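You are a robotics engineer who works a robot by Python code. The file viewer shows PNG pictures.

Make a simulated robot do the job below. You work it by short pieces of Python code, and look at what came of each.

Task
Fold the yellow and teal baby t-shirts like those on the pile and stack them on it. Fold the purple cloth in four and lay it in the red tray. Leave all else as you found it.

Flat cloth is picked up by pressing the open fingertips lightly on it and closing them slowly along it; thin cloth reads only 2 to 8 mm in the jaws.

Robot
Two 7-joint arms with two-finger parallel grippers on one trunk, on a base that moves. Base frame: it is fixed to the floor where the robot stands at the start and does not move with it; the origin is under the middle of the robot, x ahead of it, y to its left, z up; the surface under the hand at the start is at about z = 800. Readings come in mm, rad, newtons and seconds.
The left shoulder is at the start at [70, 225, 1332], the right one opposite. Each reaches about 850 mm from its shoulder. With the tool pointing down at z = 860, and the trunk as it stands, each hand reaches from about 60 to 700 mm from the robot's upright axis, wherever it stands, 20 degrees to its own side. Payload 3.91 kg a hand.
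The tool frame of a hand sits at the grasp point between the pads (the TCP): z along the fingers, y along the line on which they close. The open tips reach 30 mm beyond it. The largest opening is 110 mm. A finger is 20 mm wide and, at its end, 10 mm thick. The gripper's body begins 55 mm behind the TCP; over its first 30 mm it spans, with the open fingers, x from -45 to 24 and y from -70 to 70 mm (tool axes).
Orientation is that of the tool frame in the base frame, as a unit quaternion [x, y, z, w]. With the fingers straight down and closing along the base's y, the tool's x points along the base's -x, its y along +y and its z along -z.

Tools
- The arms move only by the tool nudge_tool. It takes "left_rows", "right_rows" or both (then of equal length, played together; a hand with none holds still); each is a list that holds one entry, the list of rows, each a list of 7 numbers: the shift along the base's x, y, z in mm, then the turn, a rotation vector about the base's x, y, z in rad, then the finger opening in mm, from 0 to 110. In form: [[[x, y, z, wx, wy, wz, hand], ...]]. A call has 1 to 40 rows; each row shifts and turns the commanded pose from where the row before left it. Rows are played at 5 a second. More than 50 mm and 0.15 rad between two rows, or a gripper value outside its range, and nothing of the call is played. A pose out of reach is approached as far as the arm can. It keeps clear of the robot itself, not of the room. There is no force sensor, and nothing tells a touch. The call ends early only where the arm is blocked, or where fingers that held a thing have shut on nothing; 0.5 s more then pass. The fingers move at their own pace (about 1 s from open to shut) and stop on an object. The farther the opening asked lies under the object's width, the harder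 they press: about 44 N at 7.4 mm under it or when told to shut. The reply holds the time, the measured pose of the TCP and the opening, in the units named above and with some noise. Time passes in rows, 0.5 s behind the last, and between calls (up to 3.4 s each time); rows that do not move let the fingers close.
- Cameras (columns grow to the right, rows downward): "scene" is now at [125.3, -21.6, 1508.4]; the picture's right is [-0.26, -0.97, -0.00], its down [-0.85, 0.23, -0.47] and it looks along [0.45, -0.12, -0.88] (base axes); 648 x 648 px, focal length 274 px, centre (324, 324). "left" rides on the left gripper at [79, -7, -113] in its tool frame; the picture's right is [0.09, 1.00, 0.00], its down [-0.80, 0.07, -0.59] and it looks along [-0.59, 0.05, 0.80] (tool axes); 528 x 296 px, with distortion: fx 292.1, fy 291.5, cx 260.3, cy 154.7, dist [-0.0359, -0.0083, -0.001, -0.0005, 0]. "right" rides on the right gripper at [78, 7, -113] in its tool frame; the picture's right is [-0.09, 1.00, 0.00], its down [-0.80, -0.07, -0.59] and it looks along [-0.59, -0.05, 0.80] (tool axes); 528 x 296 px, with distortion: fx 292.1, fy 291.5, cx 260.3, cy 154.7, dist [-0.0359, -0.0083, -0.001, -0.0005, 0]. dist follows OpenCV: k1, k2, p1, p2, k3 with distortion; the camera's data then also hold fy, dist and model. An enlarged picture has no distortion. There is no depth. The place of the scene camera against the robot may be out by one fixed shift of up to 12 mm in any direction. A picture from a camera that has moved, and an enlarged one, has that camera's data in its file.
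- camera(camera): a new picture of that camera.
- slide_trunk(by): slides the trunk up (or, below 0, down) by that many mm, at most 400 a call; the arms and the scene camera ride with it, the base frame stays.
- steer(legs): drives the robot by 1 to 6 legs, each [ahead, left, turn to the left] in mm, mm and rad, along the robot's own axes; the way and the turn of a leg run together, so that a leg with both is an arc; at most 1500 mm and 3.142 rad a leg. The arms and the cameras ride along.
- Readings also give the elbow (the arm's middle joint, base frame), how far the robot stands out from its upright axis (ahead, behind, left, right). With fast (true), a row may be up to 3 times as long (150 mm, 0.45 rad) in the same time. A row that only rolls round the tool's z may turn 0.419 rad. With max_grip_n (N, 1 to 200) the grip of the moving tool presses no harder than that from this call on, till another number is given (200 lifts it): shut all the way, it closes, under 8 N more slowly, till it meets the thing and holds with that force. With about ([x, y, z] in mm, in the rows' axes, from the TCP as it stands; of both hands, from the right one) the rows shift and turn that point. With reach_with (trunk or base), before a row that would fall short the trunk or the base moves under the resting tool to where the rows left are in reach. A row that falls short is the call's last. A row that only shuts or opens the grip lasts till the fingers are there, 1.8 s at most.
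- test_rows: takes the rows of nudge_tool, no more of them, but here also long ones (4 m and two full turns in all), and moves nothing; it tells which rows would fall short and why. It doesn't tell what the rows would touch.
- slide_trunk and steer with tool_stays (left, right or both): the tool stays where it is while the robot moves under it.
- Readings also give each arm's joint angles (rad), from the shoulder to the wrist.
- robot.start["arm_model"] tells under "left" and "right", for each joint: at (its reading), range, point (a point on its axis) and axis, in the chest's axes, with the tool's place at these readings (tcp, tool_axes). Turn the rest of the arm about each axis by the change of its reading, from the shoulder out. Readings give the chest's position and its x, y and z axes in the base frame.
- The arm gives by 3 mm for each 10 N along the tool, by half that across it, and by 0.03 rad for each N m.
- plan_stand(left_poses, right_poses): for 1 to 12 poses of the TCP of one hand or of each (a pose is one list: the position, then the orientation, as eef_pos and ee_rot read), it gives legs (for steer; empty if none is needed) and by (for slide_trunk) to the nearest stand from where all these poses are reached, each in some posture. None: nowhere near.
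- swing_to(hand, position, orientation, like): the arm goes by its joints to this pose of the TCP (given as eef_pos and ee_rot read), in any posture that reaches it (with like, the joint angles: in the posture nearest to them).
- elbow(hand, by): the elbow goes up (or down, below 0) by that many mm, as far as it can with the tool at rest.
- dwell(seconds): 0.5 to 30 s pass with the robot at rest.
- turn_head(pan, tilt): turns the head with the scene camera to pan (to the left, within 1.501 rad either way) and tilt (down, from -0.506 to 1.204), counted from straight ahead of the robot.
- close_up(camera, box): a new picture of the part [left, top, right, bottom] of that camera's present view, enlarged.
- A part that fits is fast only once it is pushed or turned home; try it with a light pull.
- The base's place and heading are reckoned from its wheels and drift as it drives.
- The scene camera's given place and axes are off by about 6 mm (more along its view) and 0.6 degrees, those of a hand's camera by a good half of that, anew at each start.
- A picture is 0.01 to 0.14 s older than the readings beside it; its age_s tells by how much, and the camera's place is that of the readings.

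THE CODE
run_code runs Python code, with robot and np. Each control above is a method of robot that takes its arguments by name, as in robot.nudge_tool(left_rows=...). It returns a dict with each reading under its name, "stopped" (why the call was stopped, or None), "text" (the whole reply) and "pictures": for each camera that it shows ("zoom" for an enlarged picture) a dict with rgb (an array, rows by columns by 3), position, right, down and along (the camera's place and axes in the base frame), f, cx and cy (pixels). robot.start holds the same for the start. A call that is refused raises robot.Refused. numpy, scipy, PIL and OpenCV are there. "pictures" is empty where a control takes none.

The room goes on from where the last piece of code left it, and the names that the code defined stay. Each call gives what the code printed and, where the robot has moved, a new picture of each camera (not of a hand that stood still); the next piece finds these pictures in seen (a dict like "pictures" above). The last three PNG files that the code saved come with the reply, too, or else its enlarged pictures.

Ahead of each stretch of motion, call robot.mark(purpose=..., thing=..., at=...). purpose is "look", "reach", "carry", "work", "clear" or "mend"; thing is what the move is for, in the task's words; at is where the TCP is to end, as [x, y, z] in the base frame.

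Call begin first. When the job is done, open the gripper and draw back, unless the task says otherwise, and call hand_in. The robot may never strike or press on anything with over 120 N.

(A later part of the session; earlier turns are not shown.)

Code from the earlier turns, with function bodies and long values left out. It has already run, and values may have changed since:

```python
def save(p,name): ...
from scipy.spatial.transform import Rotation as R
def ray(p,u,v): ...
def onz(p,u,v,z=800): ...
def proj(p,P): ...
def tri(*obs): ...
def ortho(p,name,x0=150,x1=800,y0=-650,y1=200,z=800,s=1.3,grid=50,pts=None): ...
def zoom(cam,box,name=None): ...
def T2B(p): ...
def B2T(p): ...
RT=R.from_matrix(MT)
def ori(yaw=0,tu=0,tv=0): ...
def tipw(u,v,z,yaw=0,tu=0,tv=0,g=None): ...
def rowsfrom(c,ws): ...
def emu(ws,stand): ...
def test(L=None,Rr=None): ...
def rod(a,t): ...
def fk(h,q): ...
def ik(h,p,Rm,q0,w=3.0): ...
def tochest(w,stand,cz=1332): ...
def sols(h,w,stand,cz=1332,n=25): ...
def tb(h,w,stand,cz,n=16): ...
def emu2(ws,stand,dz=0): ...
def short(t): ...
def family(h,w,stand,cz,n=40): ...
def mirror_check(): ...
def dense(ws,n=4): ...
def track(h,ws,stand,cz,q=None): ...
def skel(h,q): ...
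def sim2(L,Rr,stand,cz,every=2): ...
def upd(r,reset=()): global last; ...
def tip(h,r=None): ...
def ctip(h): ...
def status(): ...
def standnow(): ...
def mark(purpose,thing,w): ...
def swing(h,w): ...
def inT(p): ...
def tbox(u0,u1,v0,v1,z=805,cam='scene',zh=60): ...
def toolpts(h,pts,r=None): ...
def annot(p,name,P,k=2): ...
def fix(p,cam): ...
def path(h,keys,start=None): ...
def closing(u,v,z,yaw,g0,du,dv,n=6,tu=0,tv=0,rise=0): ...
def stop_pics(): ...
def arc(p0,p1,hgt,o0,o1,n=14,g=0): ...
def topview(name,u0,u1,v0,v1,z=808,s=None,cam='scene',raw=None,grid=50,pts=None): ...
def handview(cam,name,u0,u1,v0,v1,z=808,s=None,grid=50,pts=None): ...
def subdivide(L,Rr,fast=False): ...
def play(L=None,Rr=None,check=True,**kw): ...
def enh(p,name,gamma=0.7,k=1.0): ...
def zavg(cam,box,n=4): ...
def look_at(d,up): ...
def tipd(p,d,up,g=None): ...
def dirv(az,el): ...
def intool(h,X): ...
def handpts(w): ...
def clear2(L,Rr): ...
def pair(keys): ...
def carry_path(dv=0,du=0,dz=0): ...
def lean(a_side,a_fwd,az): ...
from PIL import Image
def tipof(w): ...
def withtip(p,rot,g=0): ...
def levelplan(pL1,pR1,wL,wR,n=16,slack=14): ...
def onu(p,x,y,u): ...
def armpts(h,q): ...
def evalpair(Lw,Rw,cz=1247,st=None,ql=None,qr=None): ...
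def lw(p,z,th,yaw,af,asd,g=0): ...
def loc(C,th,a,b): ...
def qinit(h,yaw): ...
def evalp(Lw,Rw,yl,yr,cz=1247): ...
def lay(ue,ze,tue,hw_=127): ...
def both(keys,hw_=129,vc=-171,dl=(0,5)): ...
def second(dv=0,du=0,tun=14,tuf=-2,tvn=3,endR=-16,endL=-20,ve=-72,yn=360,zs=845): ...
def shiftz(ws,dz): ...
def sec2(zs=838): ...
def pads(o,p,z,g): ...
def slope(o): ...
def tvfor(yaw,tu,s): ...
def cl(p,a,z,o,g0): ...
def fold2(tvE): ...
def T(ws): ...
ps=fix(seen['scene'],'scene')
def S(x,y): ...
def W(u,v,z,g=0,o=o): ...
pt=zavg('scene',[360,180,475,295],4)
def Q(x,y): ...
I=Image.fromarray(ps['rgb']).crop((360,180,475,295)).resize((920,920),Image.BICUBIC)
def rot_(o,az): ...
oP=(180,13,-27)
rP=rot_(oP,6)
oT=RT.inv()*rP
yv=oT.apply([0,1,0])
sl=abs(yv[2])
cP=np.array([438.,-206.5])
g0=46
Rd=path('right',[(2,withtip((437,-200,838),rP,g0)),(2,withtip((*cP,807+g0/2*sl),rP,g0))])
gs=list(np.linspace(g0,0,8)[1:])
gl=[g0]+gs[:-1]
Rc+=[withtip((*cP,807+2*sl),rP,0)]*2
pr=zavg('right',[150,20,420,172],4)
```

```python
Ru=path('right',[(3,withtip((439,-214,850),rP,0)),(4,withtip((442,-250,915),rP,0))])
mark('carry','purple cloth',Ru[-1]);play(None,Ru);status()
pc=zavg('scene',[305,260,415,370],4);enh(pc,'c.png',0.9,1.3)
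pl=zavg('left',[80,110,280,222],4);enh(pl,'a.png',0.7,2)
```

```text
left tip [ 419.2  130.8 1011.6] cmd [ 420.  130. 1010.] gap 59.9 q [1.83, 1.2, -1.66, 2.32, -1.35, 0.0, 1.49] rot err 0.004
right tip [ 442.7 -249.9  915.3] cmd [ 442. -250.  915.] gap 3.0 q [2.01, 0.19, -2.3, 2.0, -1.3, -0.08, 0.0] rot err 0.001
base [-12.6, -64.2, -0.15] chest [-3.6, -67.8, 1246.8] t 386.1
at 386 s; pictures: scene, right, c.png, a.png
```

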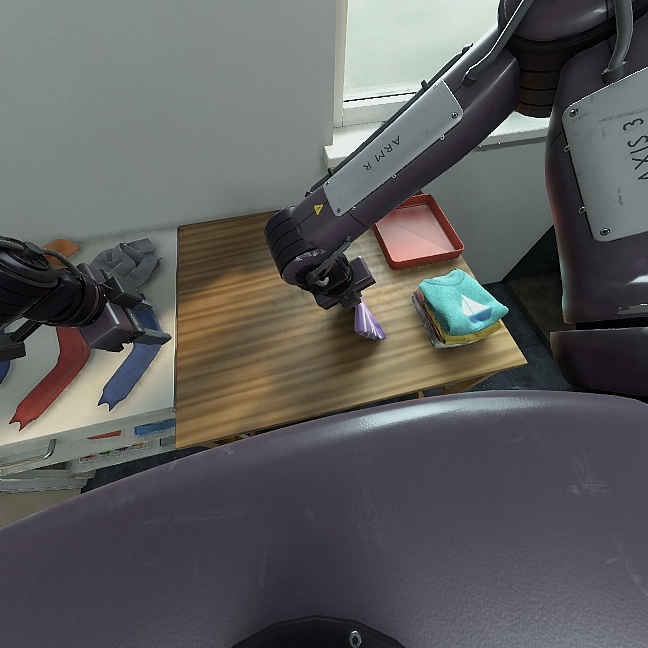

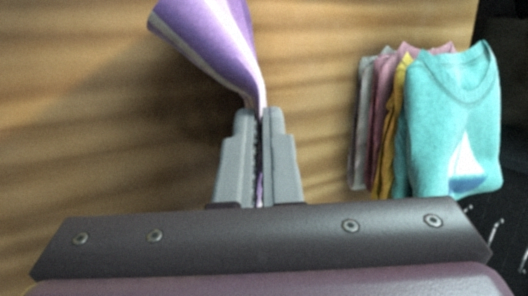

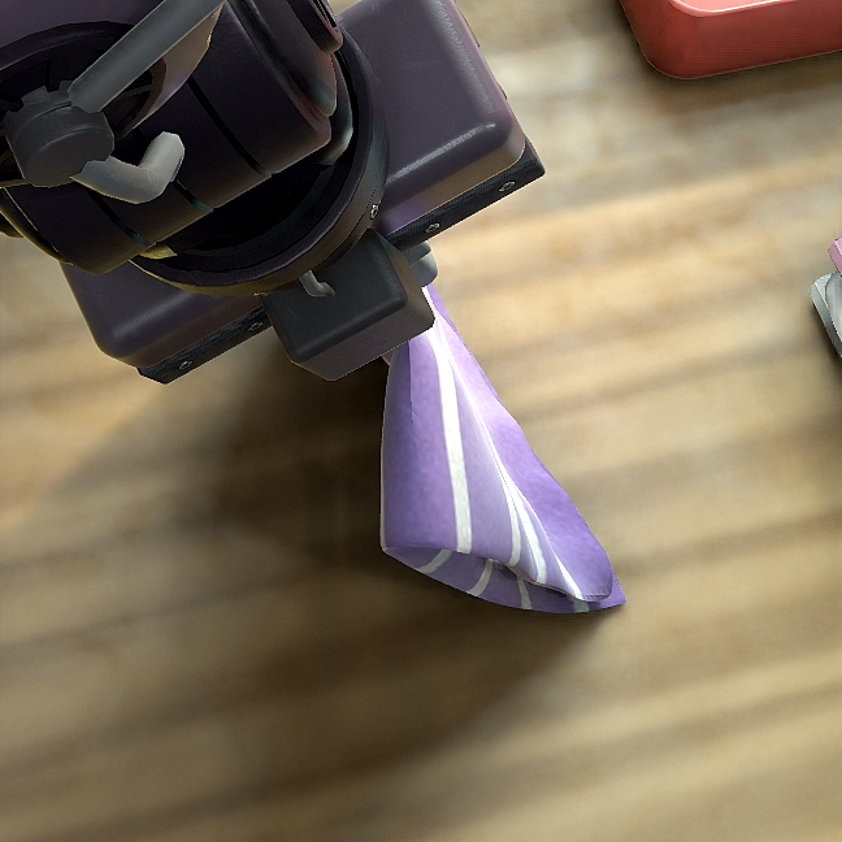

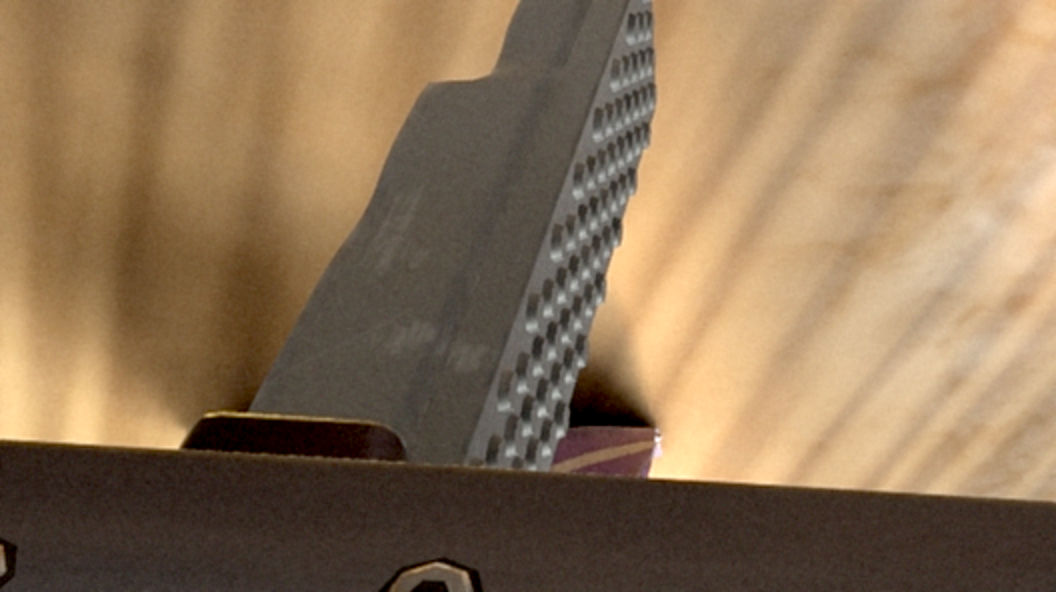

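```python
pr=zavg('right',[120,0,330,120],6);enh(pr,'b.png',0.8,2)
pl0=robot.camera(camera='left')['pictures']['left'];enh(pl0,'a.png',0.7,2)
pr0=fix(seen['right'],'right')
for zz in (805,850,880): print(zz,onz(pr0,149,25,zz).round())
print('near nose',[onz(pc,383/1.3,548/1.3,zz).round() for zz in (870,890,910)],'near corner',onz(pc,625/1.3,602/1.3,803).round())
```

```text
805 [ 501. -211.  805.]
850 [ 498. -206.  850.]
880 [ 496. -203.  880.]
near nose [array([ 377., -225.,  870.]), array([ 368., -220.,  890.]), array([ 359., -215.,  910.])] near corner [ 368. -312.  803.]
at 386 s; pictures: b.png, a.png
```

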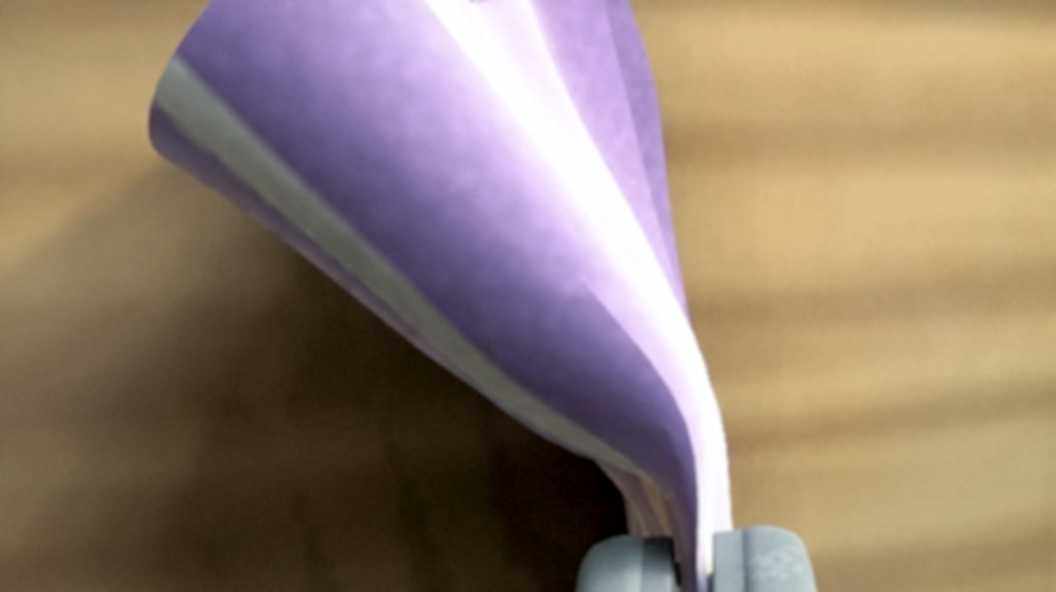

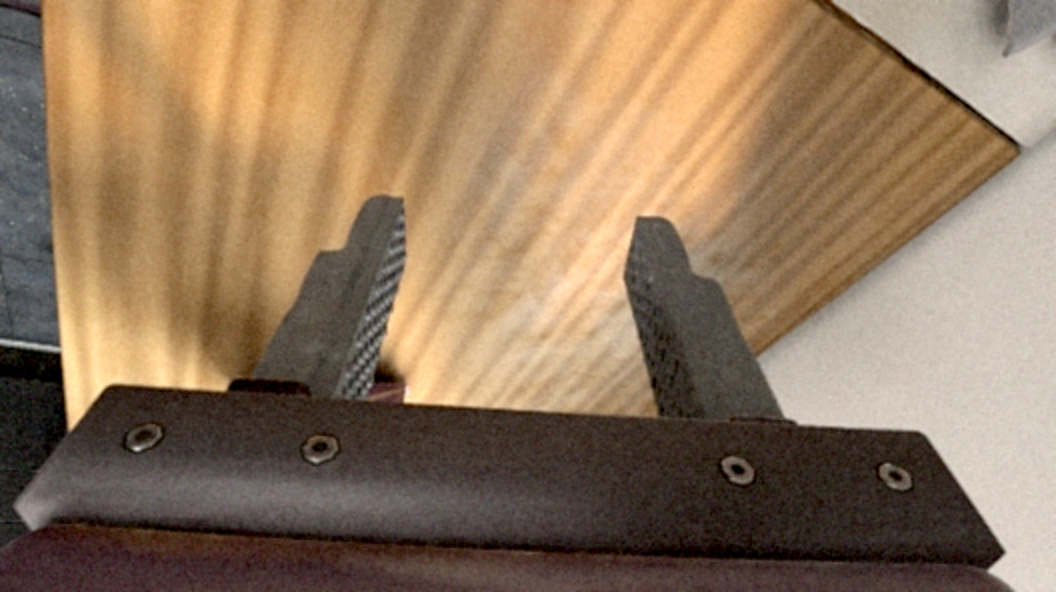

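```python
rT=rot_(oP,-3.5)
Rc=path('right',[(3,withtip((478,-288,985),rot_(oP,4),0)),(5,withtip((600,-420,1020),rot_(oP,0),0)),(6,withtip((674,-552,1005),rT,0))])
print(T(Rc))
mark('carry','purple cloth',Rc[-1]);play(None,Rc);status()
pc=zavg('scene',[370,140,490,280],4);enh(pc,'c.png',0.9,1.3)
pr=zavg('right',[60,0,460,225],4);enh(pr,'b.png',0.8,2)
```

```text
every row is in reach
left tip [ 419.2  129.8 1011.8] cmd [ 420.  130. 1010.] gap 59.9 q [1.83, 1.21, -1.66, 2.33, -1.35, 0.0, 1.49] rot err 0.005
right tip [ 675.3 -552.1 1005.3] cmd [ 674. -552. 1005.] gap 3.0 q [1.86, 0.51, -2.31, 0.8, -1.24, 0.06, -1.22] rot err 0.004
base [-12.6, -64.2, -0.15] chest [-3.0, -69.3, 1247.0] t 390.0
at 391 s; pictures: scene, right, c.png, b.png
```

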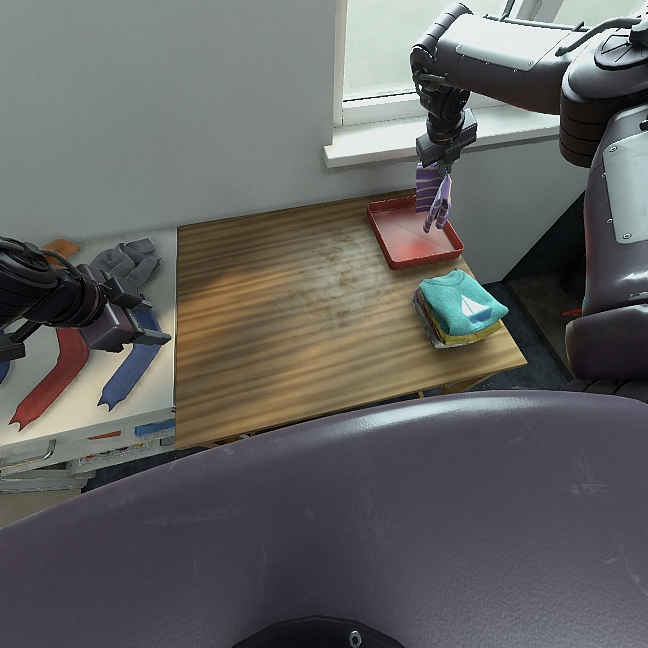

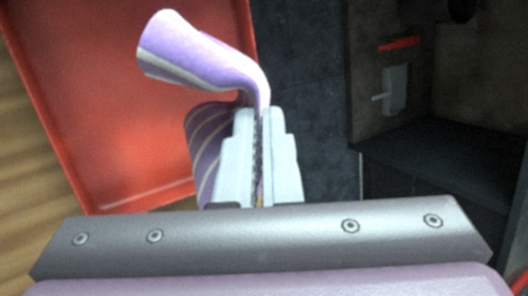

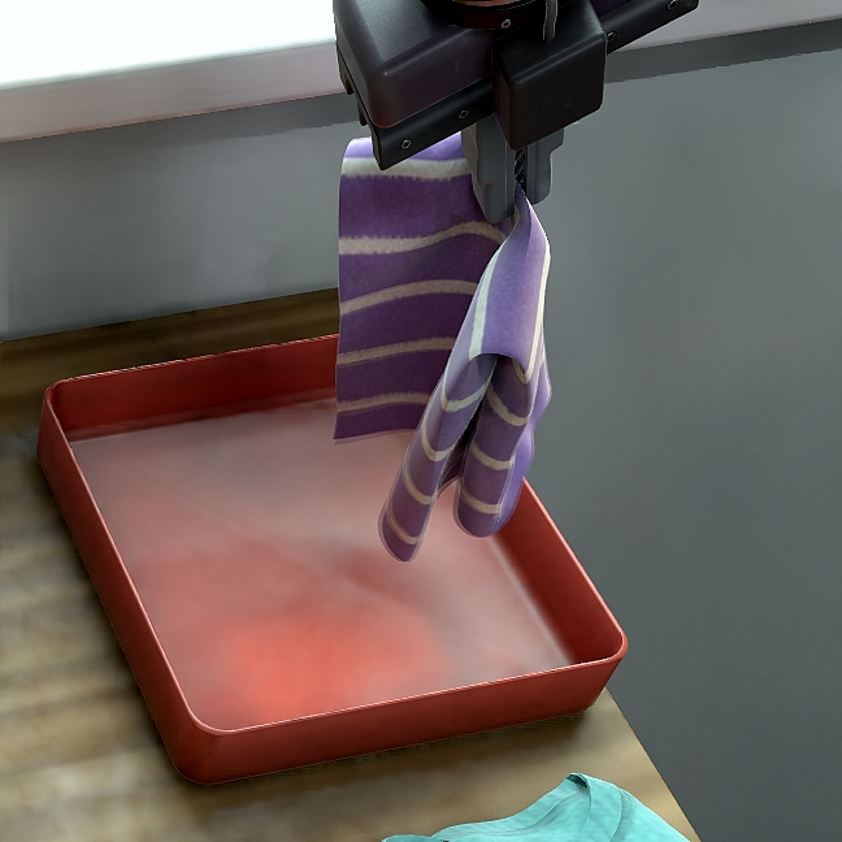

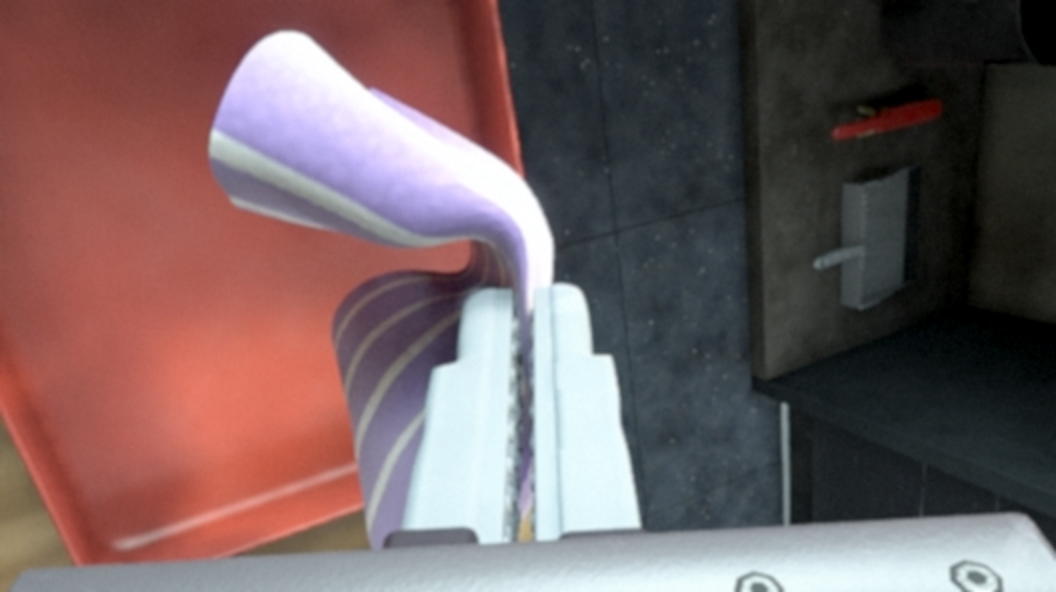

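```python
X,e=tri(S(343,168),(pr,211/2,142/2));print('far nose',X.round(),e)
for uu in (715,730,745): print('far bottom',onu(pc,334/1.3,441/1.3,uu).round(), 'len',np.linalg.norm(onu(pc,334/1.3,441/1.3,uu)-X).round())
for uu in (600,615,630,645): print('near nose',onu(pc,478/1.3,352/1.3,uu).round(),'bottoms',onu(pc,402/1.3,560/1.3,uu).round(),onu(pc,478/1.3,536/1.3,uu).round())
print('tips by scene',onu(pc,520/1.3,205/1.3,668).round())
pr0=fix(seen['right'],'right')
for zz in (838,844):
    print(zz,'right rim',[onz(pr0,*q,zz).round().tolist() for q in ((248,3),(257,60))],'left rim',[onz(pr0,*q,zz).round().tolist() for q in ((3,18),(85,208))],'near rim',onz(pr0,150,214,zz).round())
    print('   scene right rim',[onz(*S(*q),zz).round().tolist() for q in ((527,483),(624,635))],'left',[onz(*S(*q),zz).round().tolist() for q in ((47,402),(192,715))])
print(tri(S(200,726),(pr0,89,214)))
```

```text
far nose [ 726. -501.  989.] [2.7, 2.7]
far bottom [ 715. -533.  850.] len 143.0
far bottom [ 730. -545.  835.] len 160.0
far bottom [ 745. -556.  821.] len 178.0
near nose [ 600. -496.  994.] bottoms [ 600. -502.  886.] [ 600. -538.  891.]
near nose [ 615. -509.  980.] bottoms [ 615. -516.  869.] [ 615. -552.  874.]
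near nose [ 630. -522.  966.] bottoms [ 630. -529.  851.] [ 630. -567.  857.]
near nose [ 645. -535.  953.] bottoms [ 645. -543.  834.] [ 645. -581.  840.]
tips by scene [ 668. -545. 1002.]
838 right rim [[744.0, -634.0, 838.0], [686.0, -631.0, 838.0]] left rim [[771.0, -421.0, 838.0], [590.0, -410.0, 838.0]] near rim [ 555. -465.  838.]
   scene right rim [[674.0, -623.0, 838.0], [569.0, -620.0, 838.0]] left [[794.0, -411.0, 838.0], [578.0, -404.0, 838.0]]
844 right rim [[744.0, -631.0, 844.0], [687.0, -628.0, 844.0]] left rim [[771.0, -422.0, 844.0], [593.0, -412.0, 844.0]] near rim [ 558. -466.  844.]
   scene right rim [[668.0, -618.0, 844.0], [565.0, -614.0, 844.0]] left [[787.0, -408.0, 844.0], [573.0, -401.0, 844.0]]
(array([ 577.6, -409. ,  829.4]), [0.9, 0.9])
at 391 s; pictures: none, as the robot has not moved
```

```python
def WT(u,v,z,tu=13,tv=-27,g=0): return withtip((u,v,z),rot_((180,tu,tv),-3.5),g)
Rl=path('right',[(4,WT(677,-588,968,15,-29)),(2,WT(677,-558,938,14,-30)),(3,WT(677,-512,892,13,-30)),(3,WT(677,-474,848,13,-29)),(3,WT(677,-468,817,13,-27))])
t=test(None,Rl);print(short(t))
mark('carry','purple cloth',Rl[-1]);play(None,Rl);status()
pc=zavg('scene',[360,170,480,290],4);enh(pc,'c.png',0.9,1.3)
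pr=zavg('right',[100,0,500,225],4);enh(pr,'b.png',0.8,2)
```

```text
every row is in reach
left tip [ 419.2  130.4 1011.7] cmd [ 420.  130. 1010.] gap 59.9 q [1.83, 1.21, -1.66, 2.33, -1.35, 0.0, 1.49] rot err 0.005
right tip [ 677.9 -467.9  817.8] cmd [ 677. -468.  817.] gap 3.0 q [1.4, 0.29, -2.09, 0.51, -1.1, -0.14, -1.16] rot err 0.006
base [-12.6, -64.2, -0.15] chest [-2.9, -68.6, 1246.3] t 395.2
at 395 s; pictures: scene, right, c.png, b.png
```

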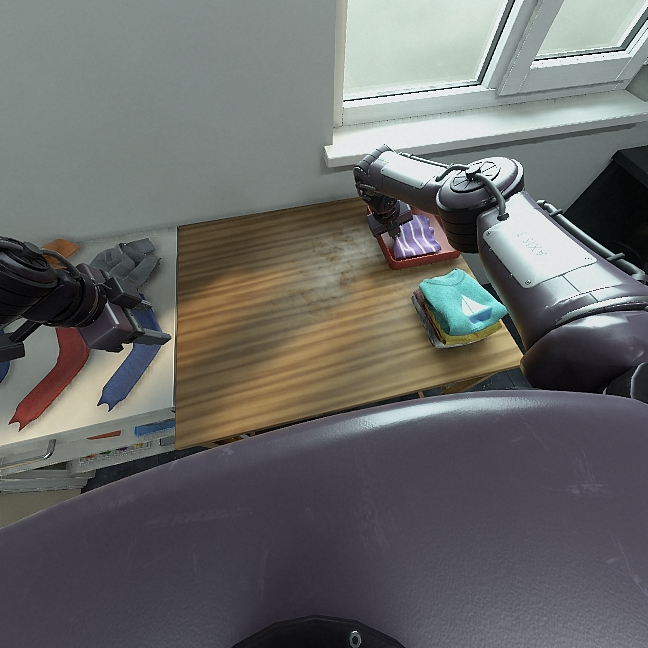

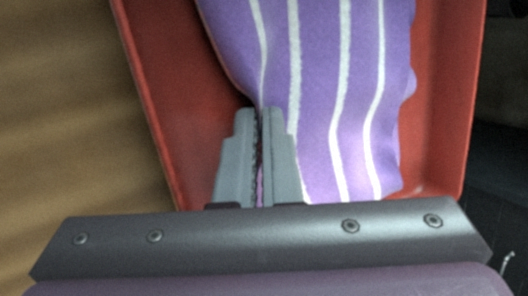

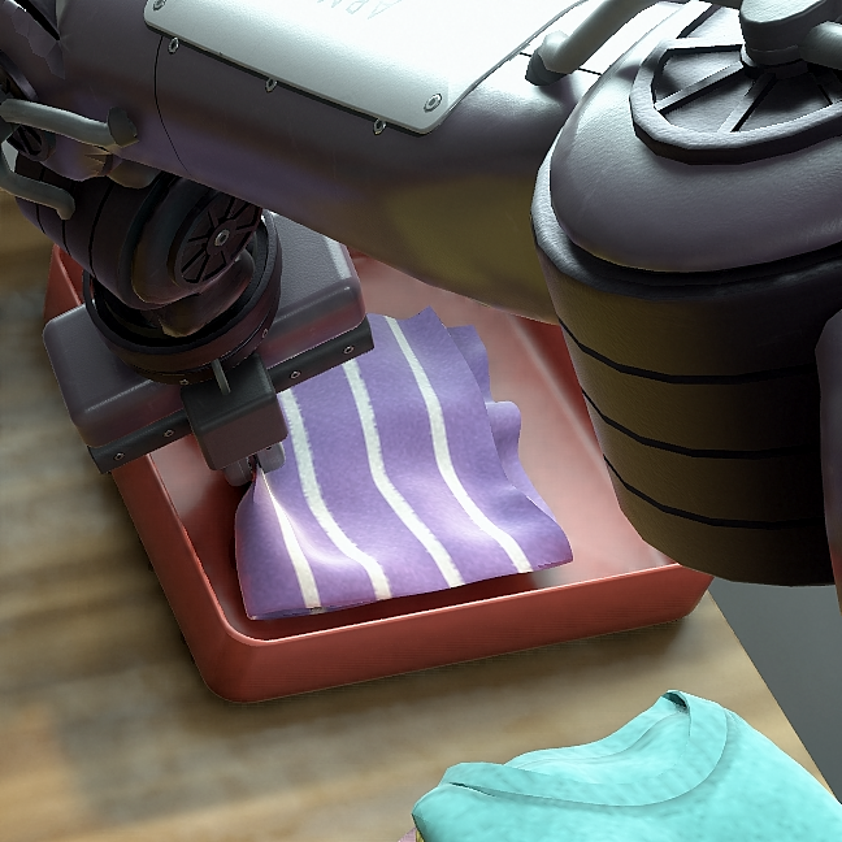

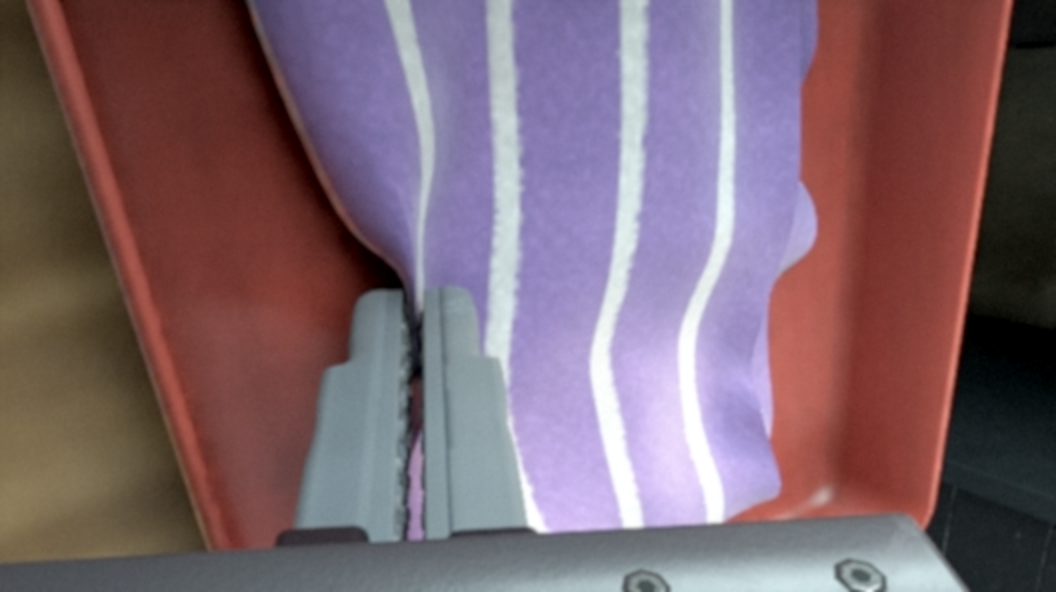

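```python
oT=RT.inv()*rot_((180,13,-27),-3.5);ya=oT.apply([0,1,0]);za=oT.apply([0,0,1]);print(ya.round(2),za.round(2))
p0=np.array([677,-468,814.]);p1=p0+9*ya
Rr=path('right',[(1,WT(*p0)),(3,WT(*p1,g=28)),(1,WT(*p1,g=28)),(3,WT(*(p1-50*za),g=28)),(3,WT(645,-425,925,13,-22,28))])
mark('clear','purple cloth',Rr[-1]);play(None,Rr);status()
pc=zavg('scene',[360,170,480,290],4);enh(pc,'c.png',0.9,1.3)
pr=zavg('right',[150,0,528,212],4);enh(pr,'b.png',0.8,2)
```

```text
[-0.1 -0.9  0.5] [ 0.2 -0.5 -0.9]
left tip [ 419.1  130.1 1011.8] cmd [ 420.  130. 1010.] gap 59.9 q [1.83, 1.21, -1.66, 2.33, -1.35, 0.0, 1.49] rot err 0.005
right tip [ 644.9 -425.5  925.9] cmd [ 645. -425.  925.] gap 28.1 q [1.67, 0.55, -1.95, 1.08, -1.34, -0.23, -0.96] rot err 0.007
base [-12.6, -64.2, -0.15] chest [-3.1, -68.9, 1246.3] t 398.5
at 399 s; pictures: scene, right, c.png, b.png
```

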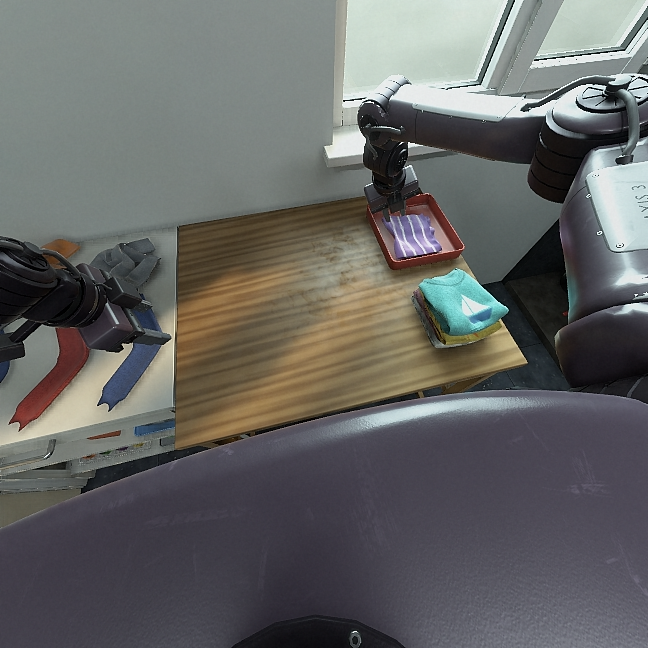

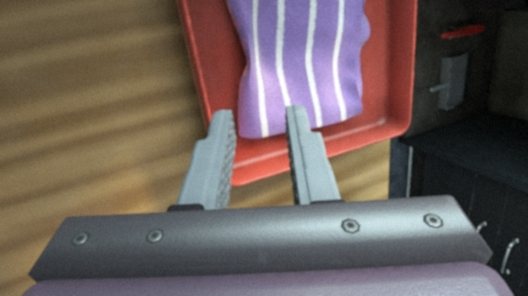

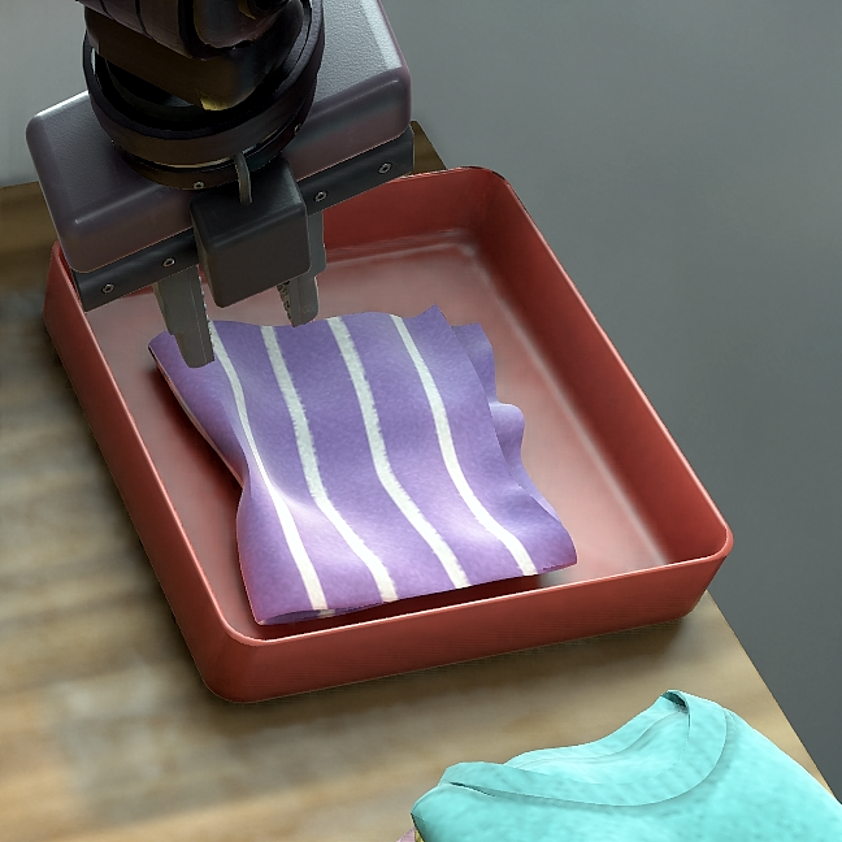

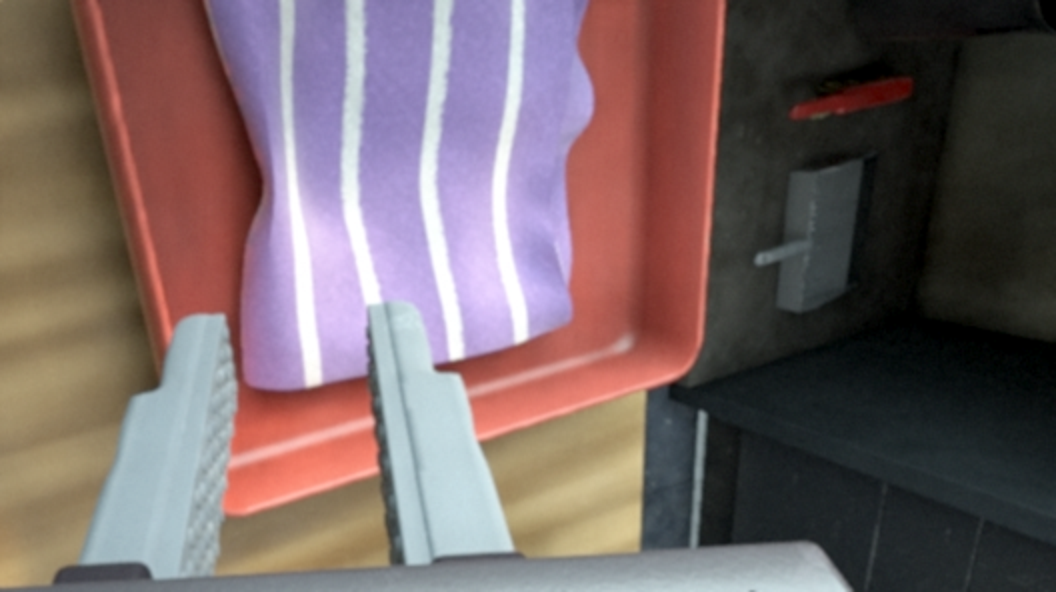

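```python
pc2=zavg('scene',[380,205,450,275],6);enh(pc2,'a.png',0.9,1.4)
ortho(pc,'t.png',550,820,-650,-390,812,3,25,None)
for nm,a,b in (('s4 near',(320,609),(312,386)),('s3 near',(390,600),None),('s2 near',(463,585),(457,358)),('s1 near',(530,575),(520,342)),('NR corner',(577,563),(570,320)),('bump',(522,410),(592,100))):
    if b: print(nm,tri(S(*a),(pr,b[0]/2,b[1]/2)))
```

```text
s4 near (array([ 591.5, -459.3,  815.2]), [2.1, 2.1])
s2 near (array([ 585.4, -519.3,  819. ]), [2.3, 2.3])
s1 near (array([ 583.3, -548.6,  818.9]), [2.4, 2.4])
NR corner (array([ 585.5, -572.6,  817.9]), [3.5, 3.5])
bump (array([ 668.2, -585. ,  822. ]), [2.2, 2.2])
at 399 s; pictures: a.png, t.png
```

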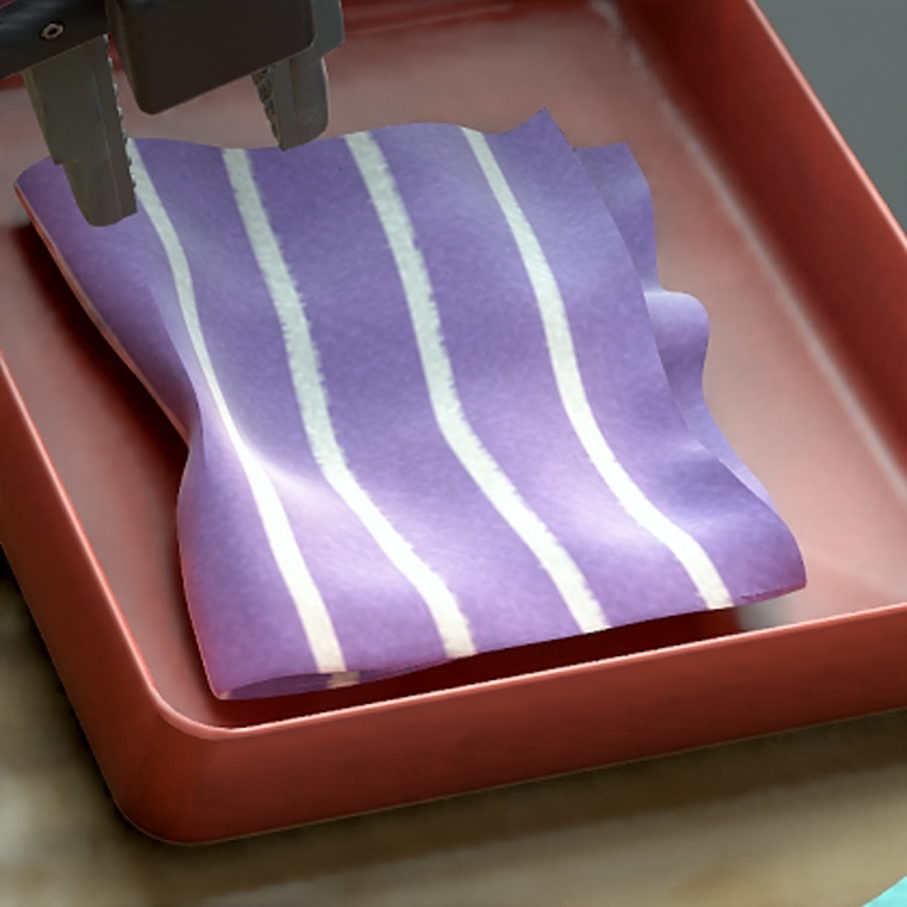

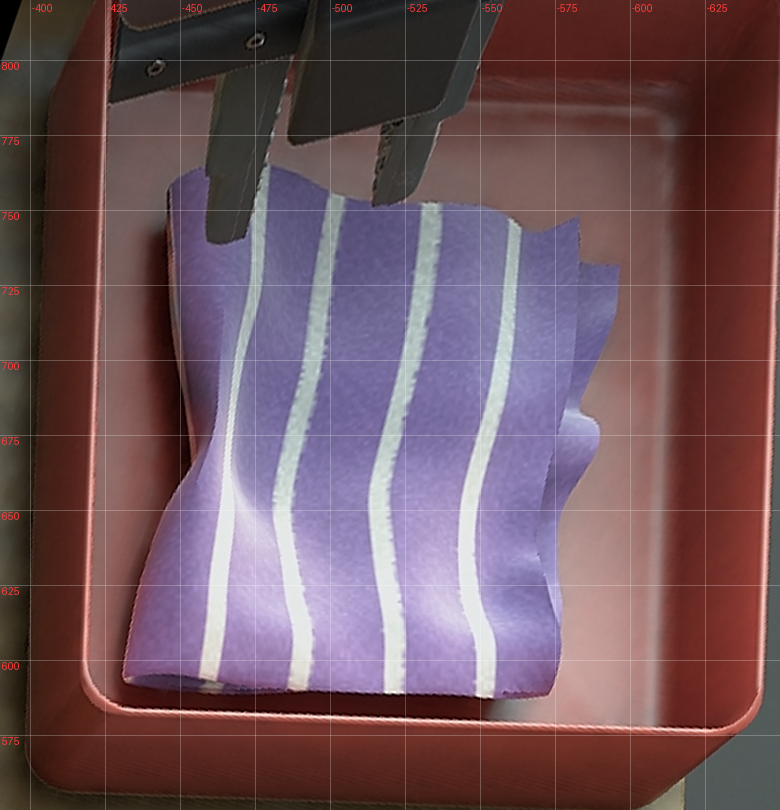

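```python
Rw=path('right',[(7,tipw(625,-385,1000,178,36,-18,70))])
print(T(Rw))
mark('clear','purple cloth',Rw[-1]);play(None,Rw);status()
pc=zavg('scene',[375,195,455,275],6);enh(pc,'c.png',0.9,1.4)
pr=zavg('right',[170,0,400,130],6);enh(pr,'b.png',0.8,2)
```

```text
every row is in reach
left tip [ 419.3  129.8 1011.8] cmd [ 420.  130. 1010.] gap 59.9 q [1.83, 1.2, -1.66, 2.32, -1.35, 0.0, 1.49] rot err 0.005
right tip [ 625.2 -386.  1000.8] cmd [ 625. -385. 1000.] gap 69.9 q [1.82, 0.89, -1.92, 1.74, -1.18, -0.55, -0.75] rot err 0.003
base [-12.6, -64.2, -0.15] chest [-3.8, -69.2, 1246.8] t 400.4
at 400 s; pictures: scene, right, c.png, b.png
```

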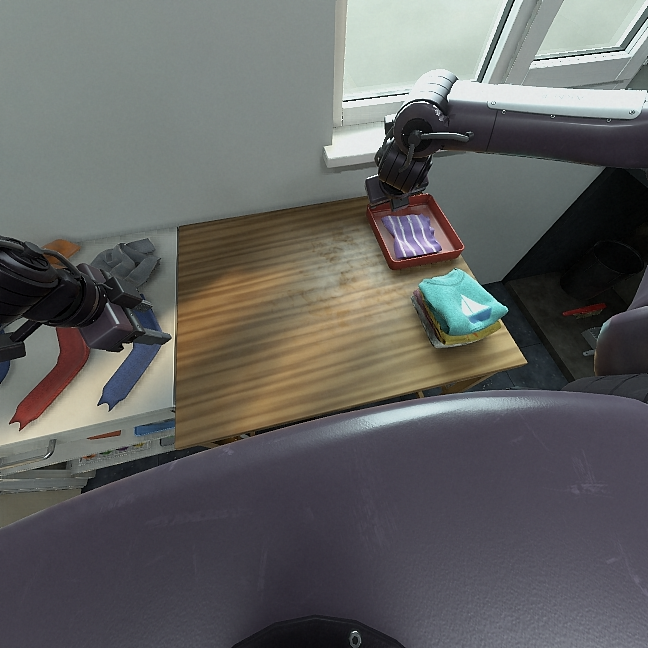

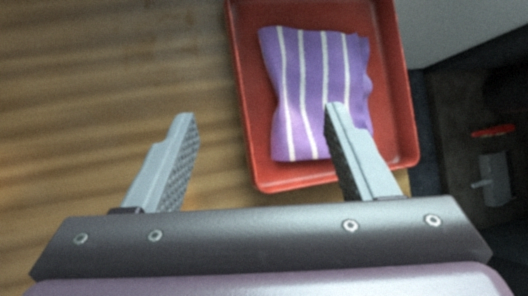

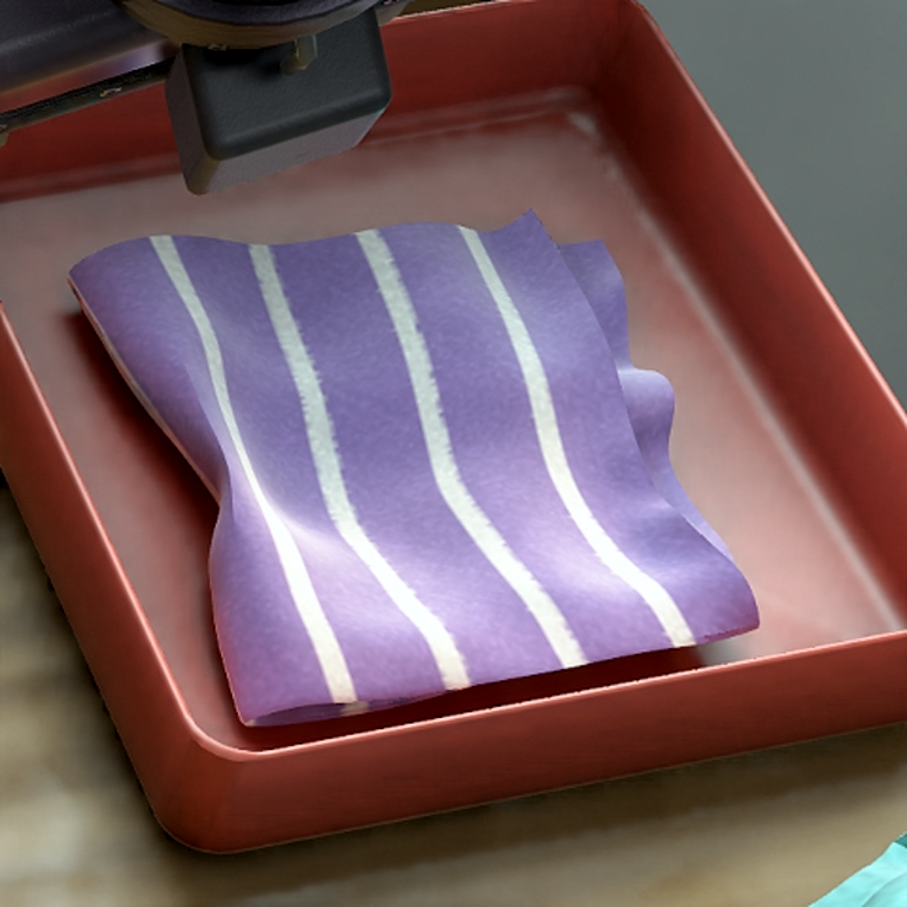

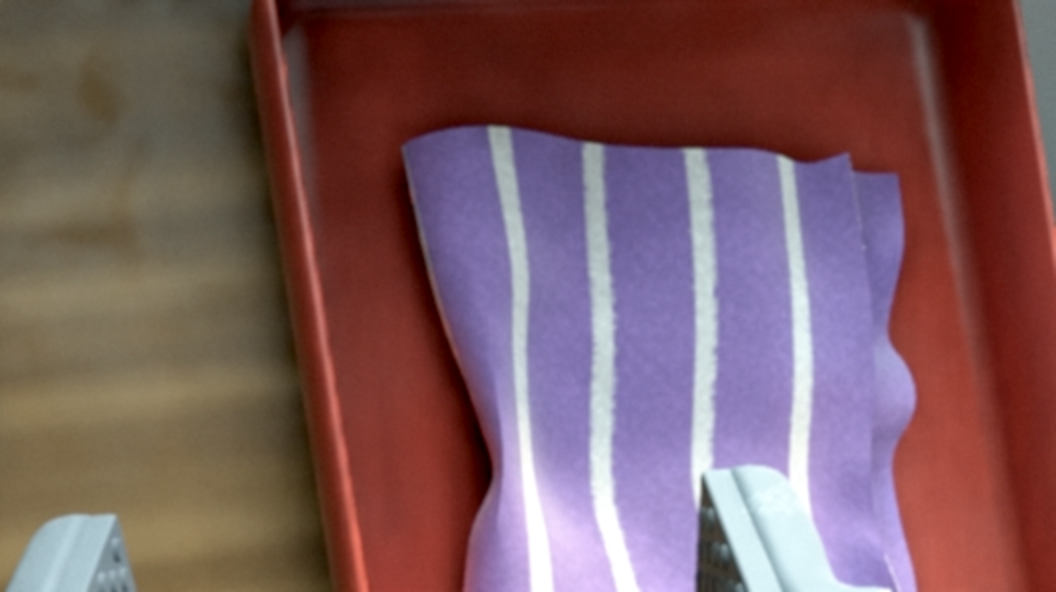

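```python
def S2(x,y): return (pc,x/1.4,y/1.4)
for nm,a,b in (('nose far',(70,273),(403,148)),('s4 far',(161,237),(498,126)),('s3 far',(261,246),(593,143)),('s2 far',(368,232),(695,149)),('s1 far',(467,227),(786,156)),('top corner',(531,209),(849,154)),('3rd corner',(602,241),(897,174)),('bump',(665,380),(908,375))):
    X,e=tri(S2(*a),(pr,b[0]/2,b[1]/2));print(nm,X.round(),e)
pr0=fix(seen['right'],'right')
print('floor ref',tri(S2(590,125),(pr,915/2,20/2)))
p=zavg('scene',[400,255,520,365],4);enh(p,'a.png',0.9,1.3)
p=zavg('scene',[375,225,455,275],6);enh(p,'b.png',0.6,1.6)
Image.fromarray(robot.start['pictures']['scene']['rgb']).save('c.png')
```

```text
nose far [ 760. -451.  809.] [2.0, 2.0]
s4 far [ 761. -477.  816.] [2.1, 2.1]
s3 far [ 755. -506.  811.] [2.3, 2.3]
s2 far [ 748. -534.  816.] [2.5, 2.5]
s1 far [ 743. -562.  816.] [2.7, 2.7]
top corner [ 738. -578.  822.] [3.0, 3.0]
3rd corner [ 736. -604.  807.] [2.7, 2.7]
bump [ 673. -588.  816.] [2.1, 2.1]
floor ref (array([ 784.4, -623.3,  804.4]), [2.2, 2.2])
at 400 s; pictures: a.png, b.png, c.png
```

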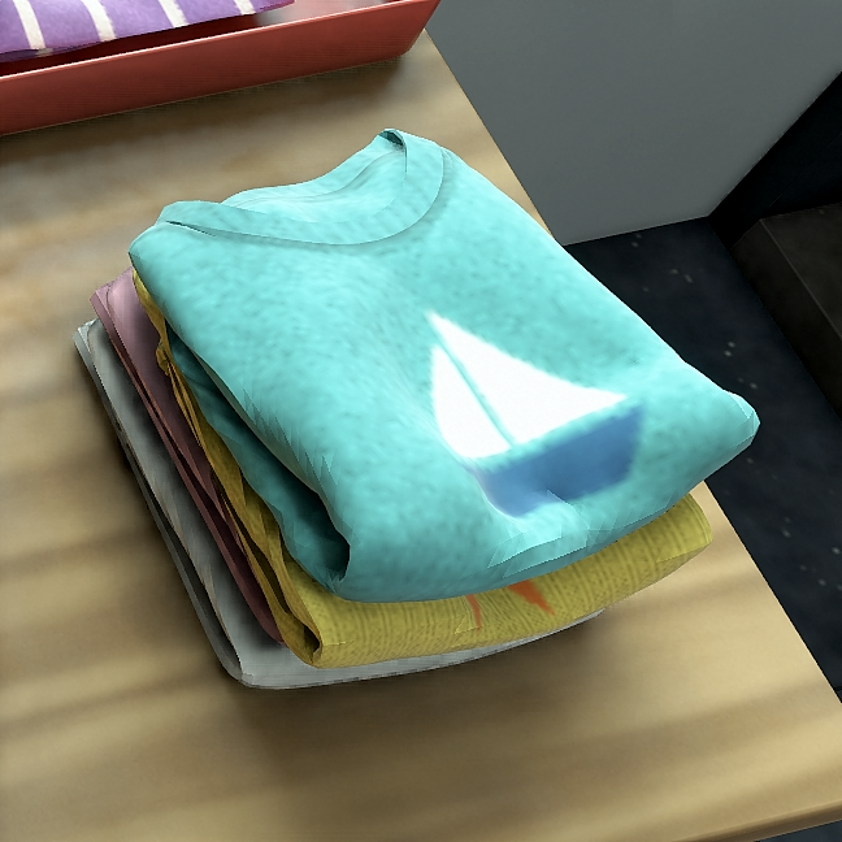

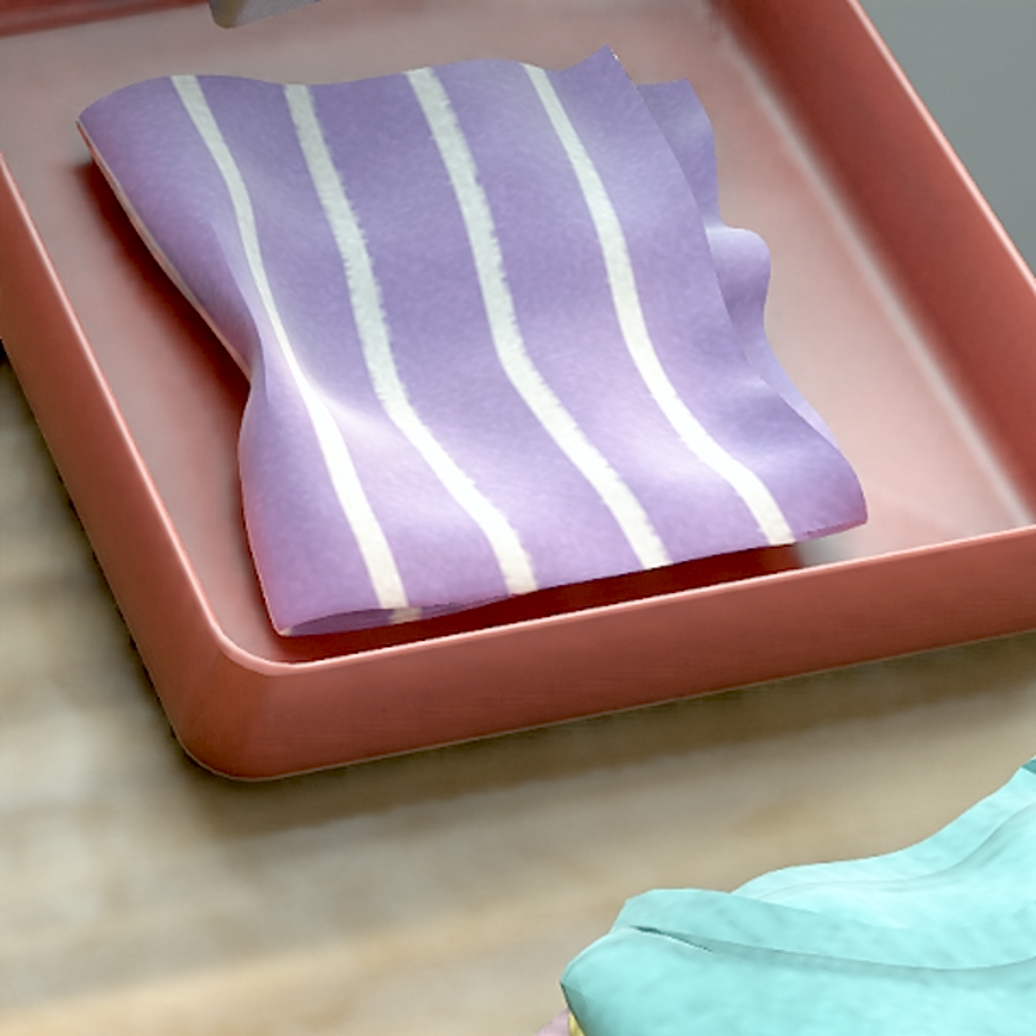

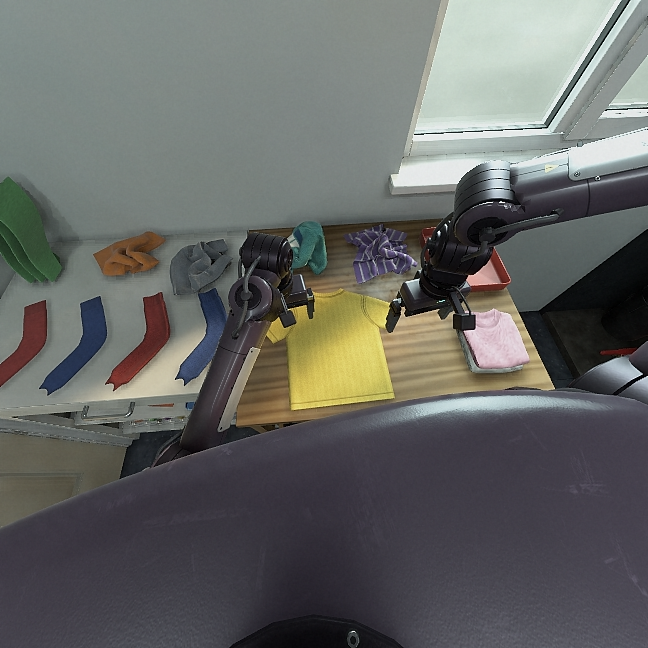

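Request:
hand_in()

```text
Handed in.
```

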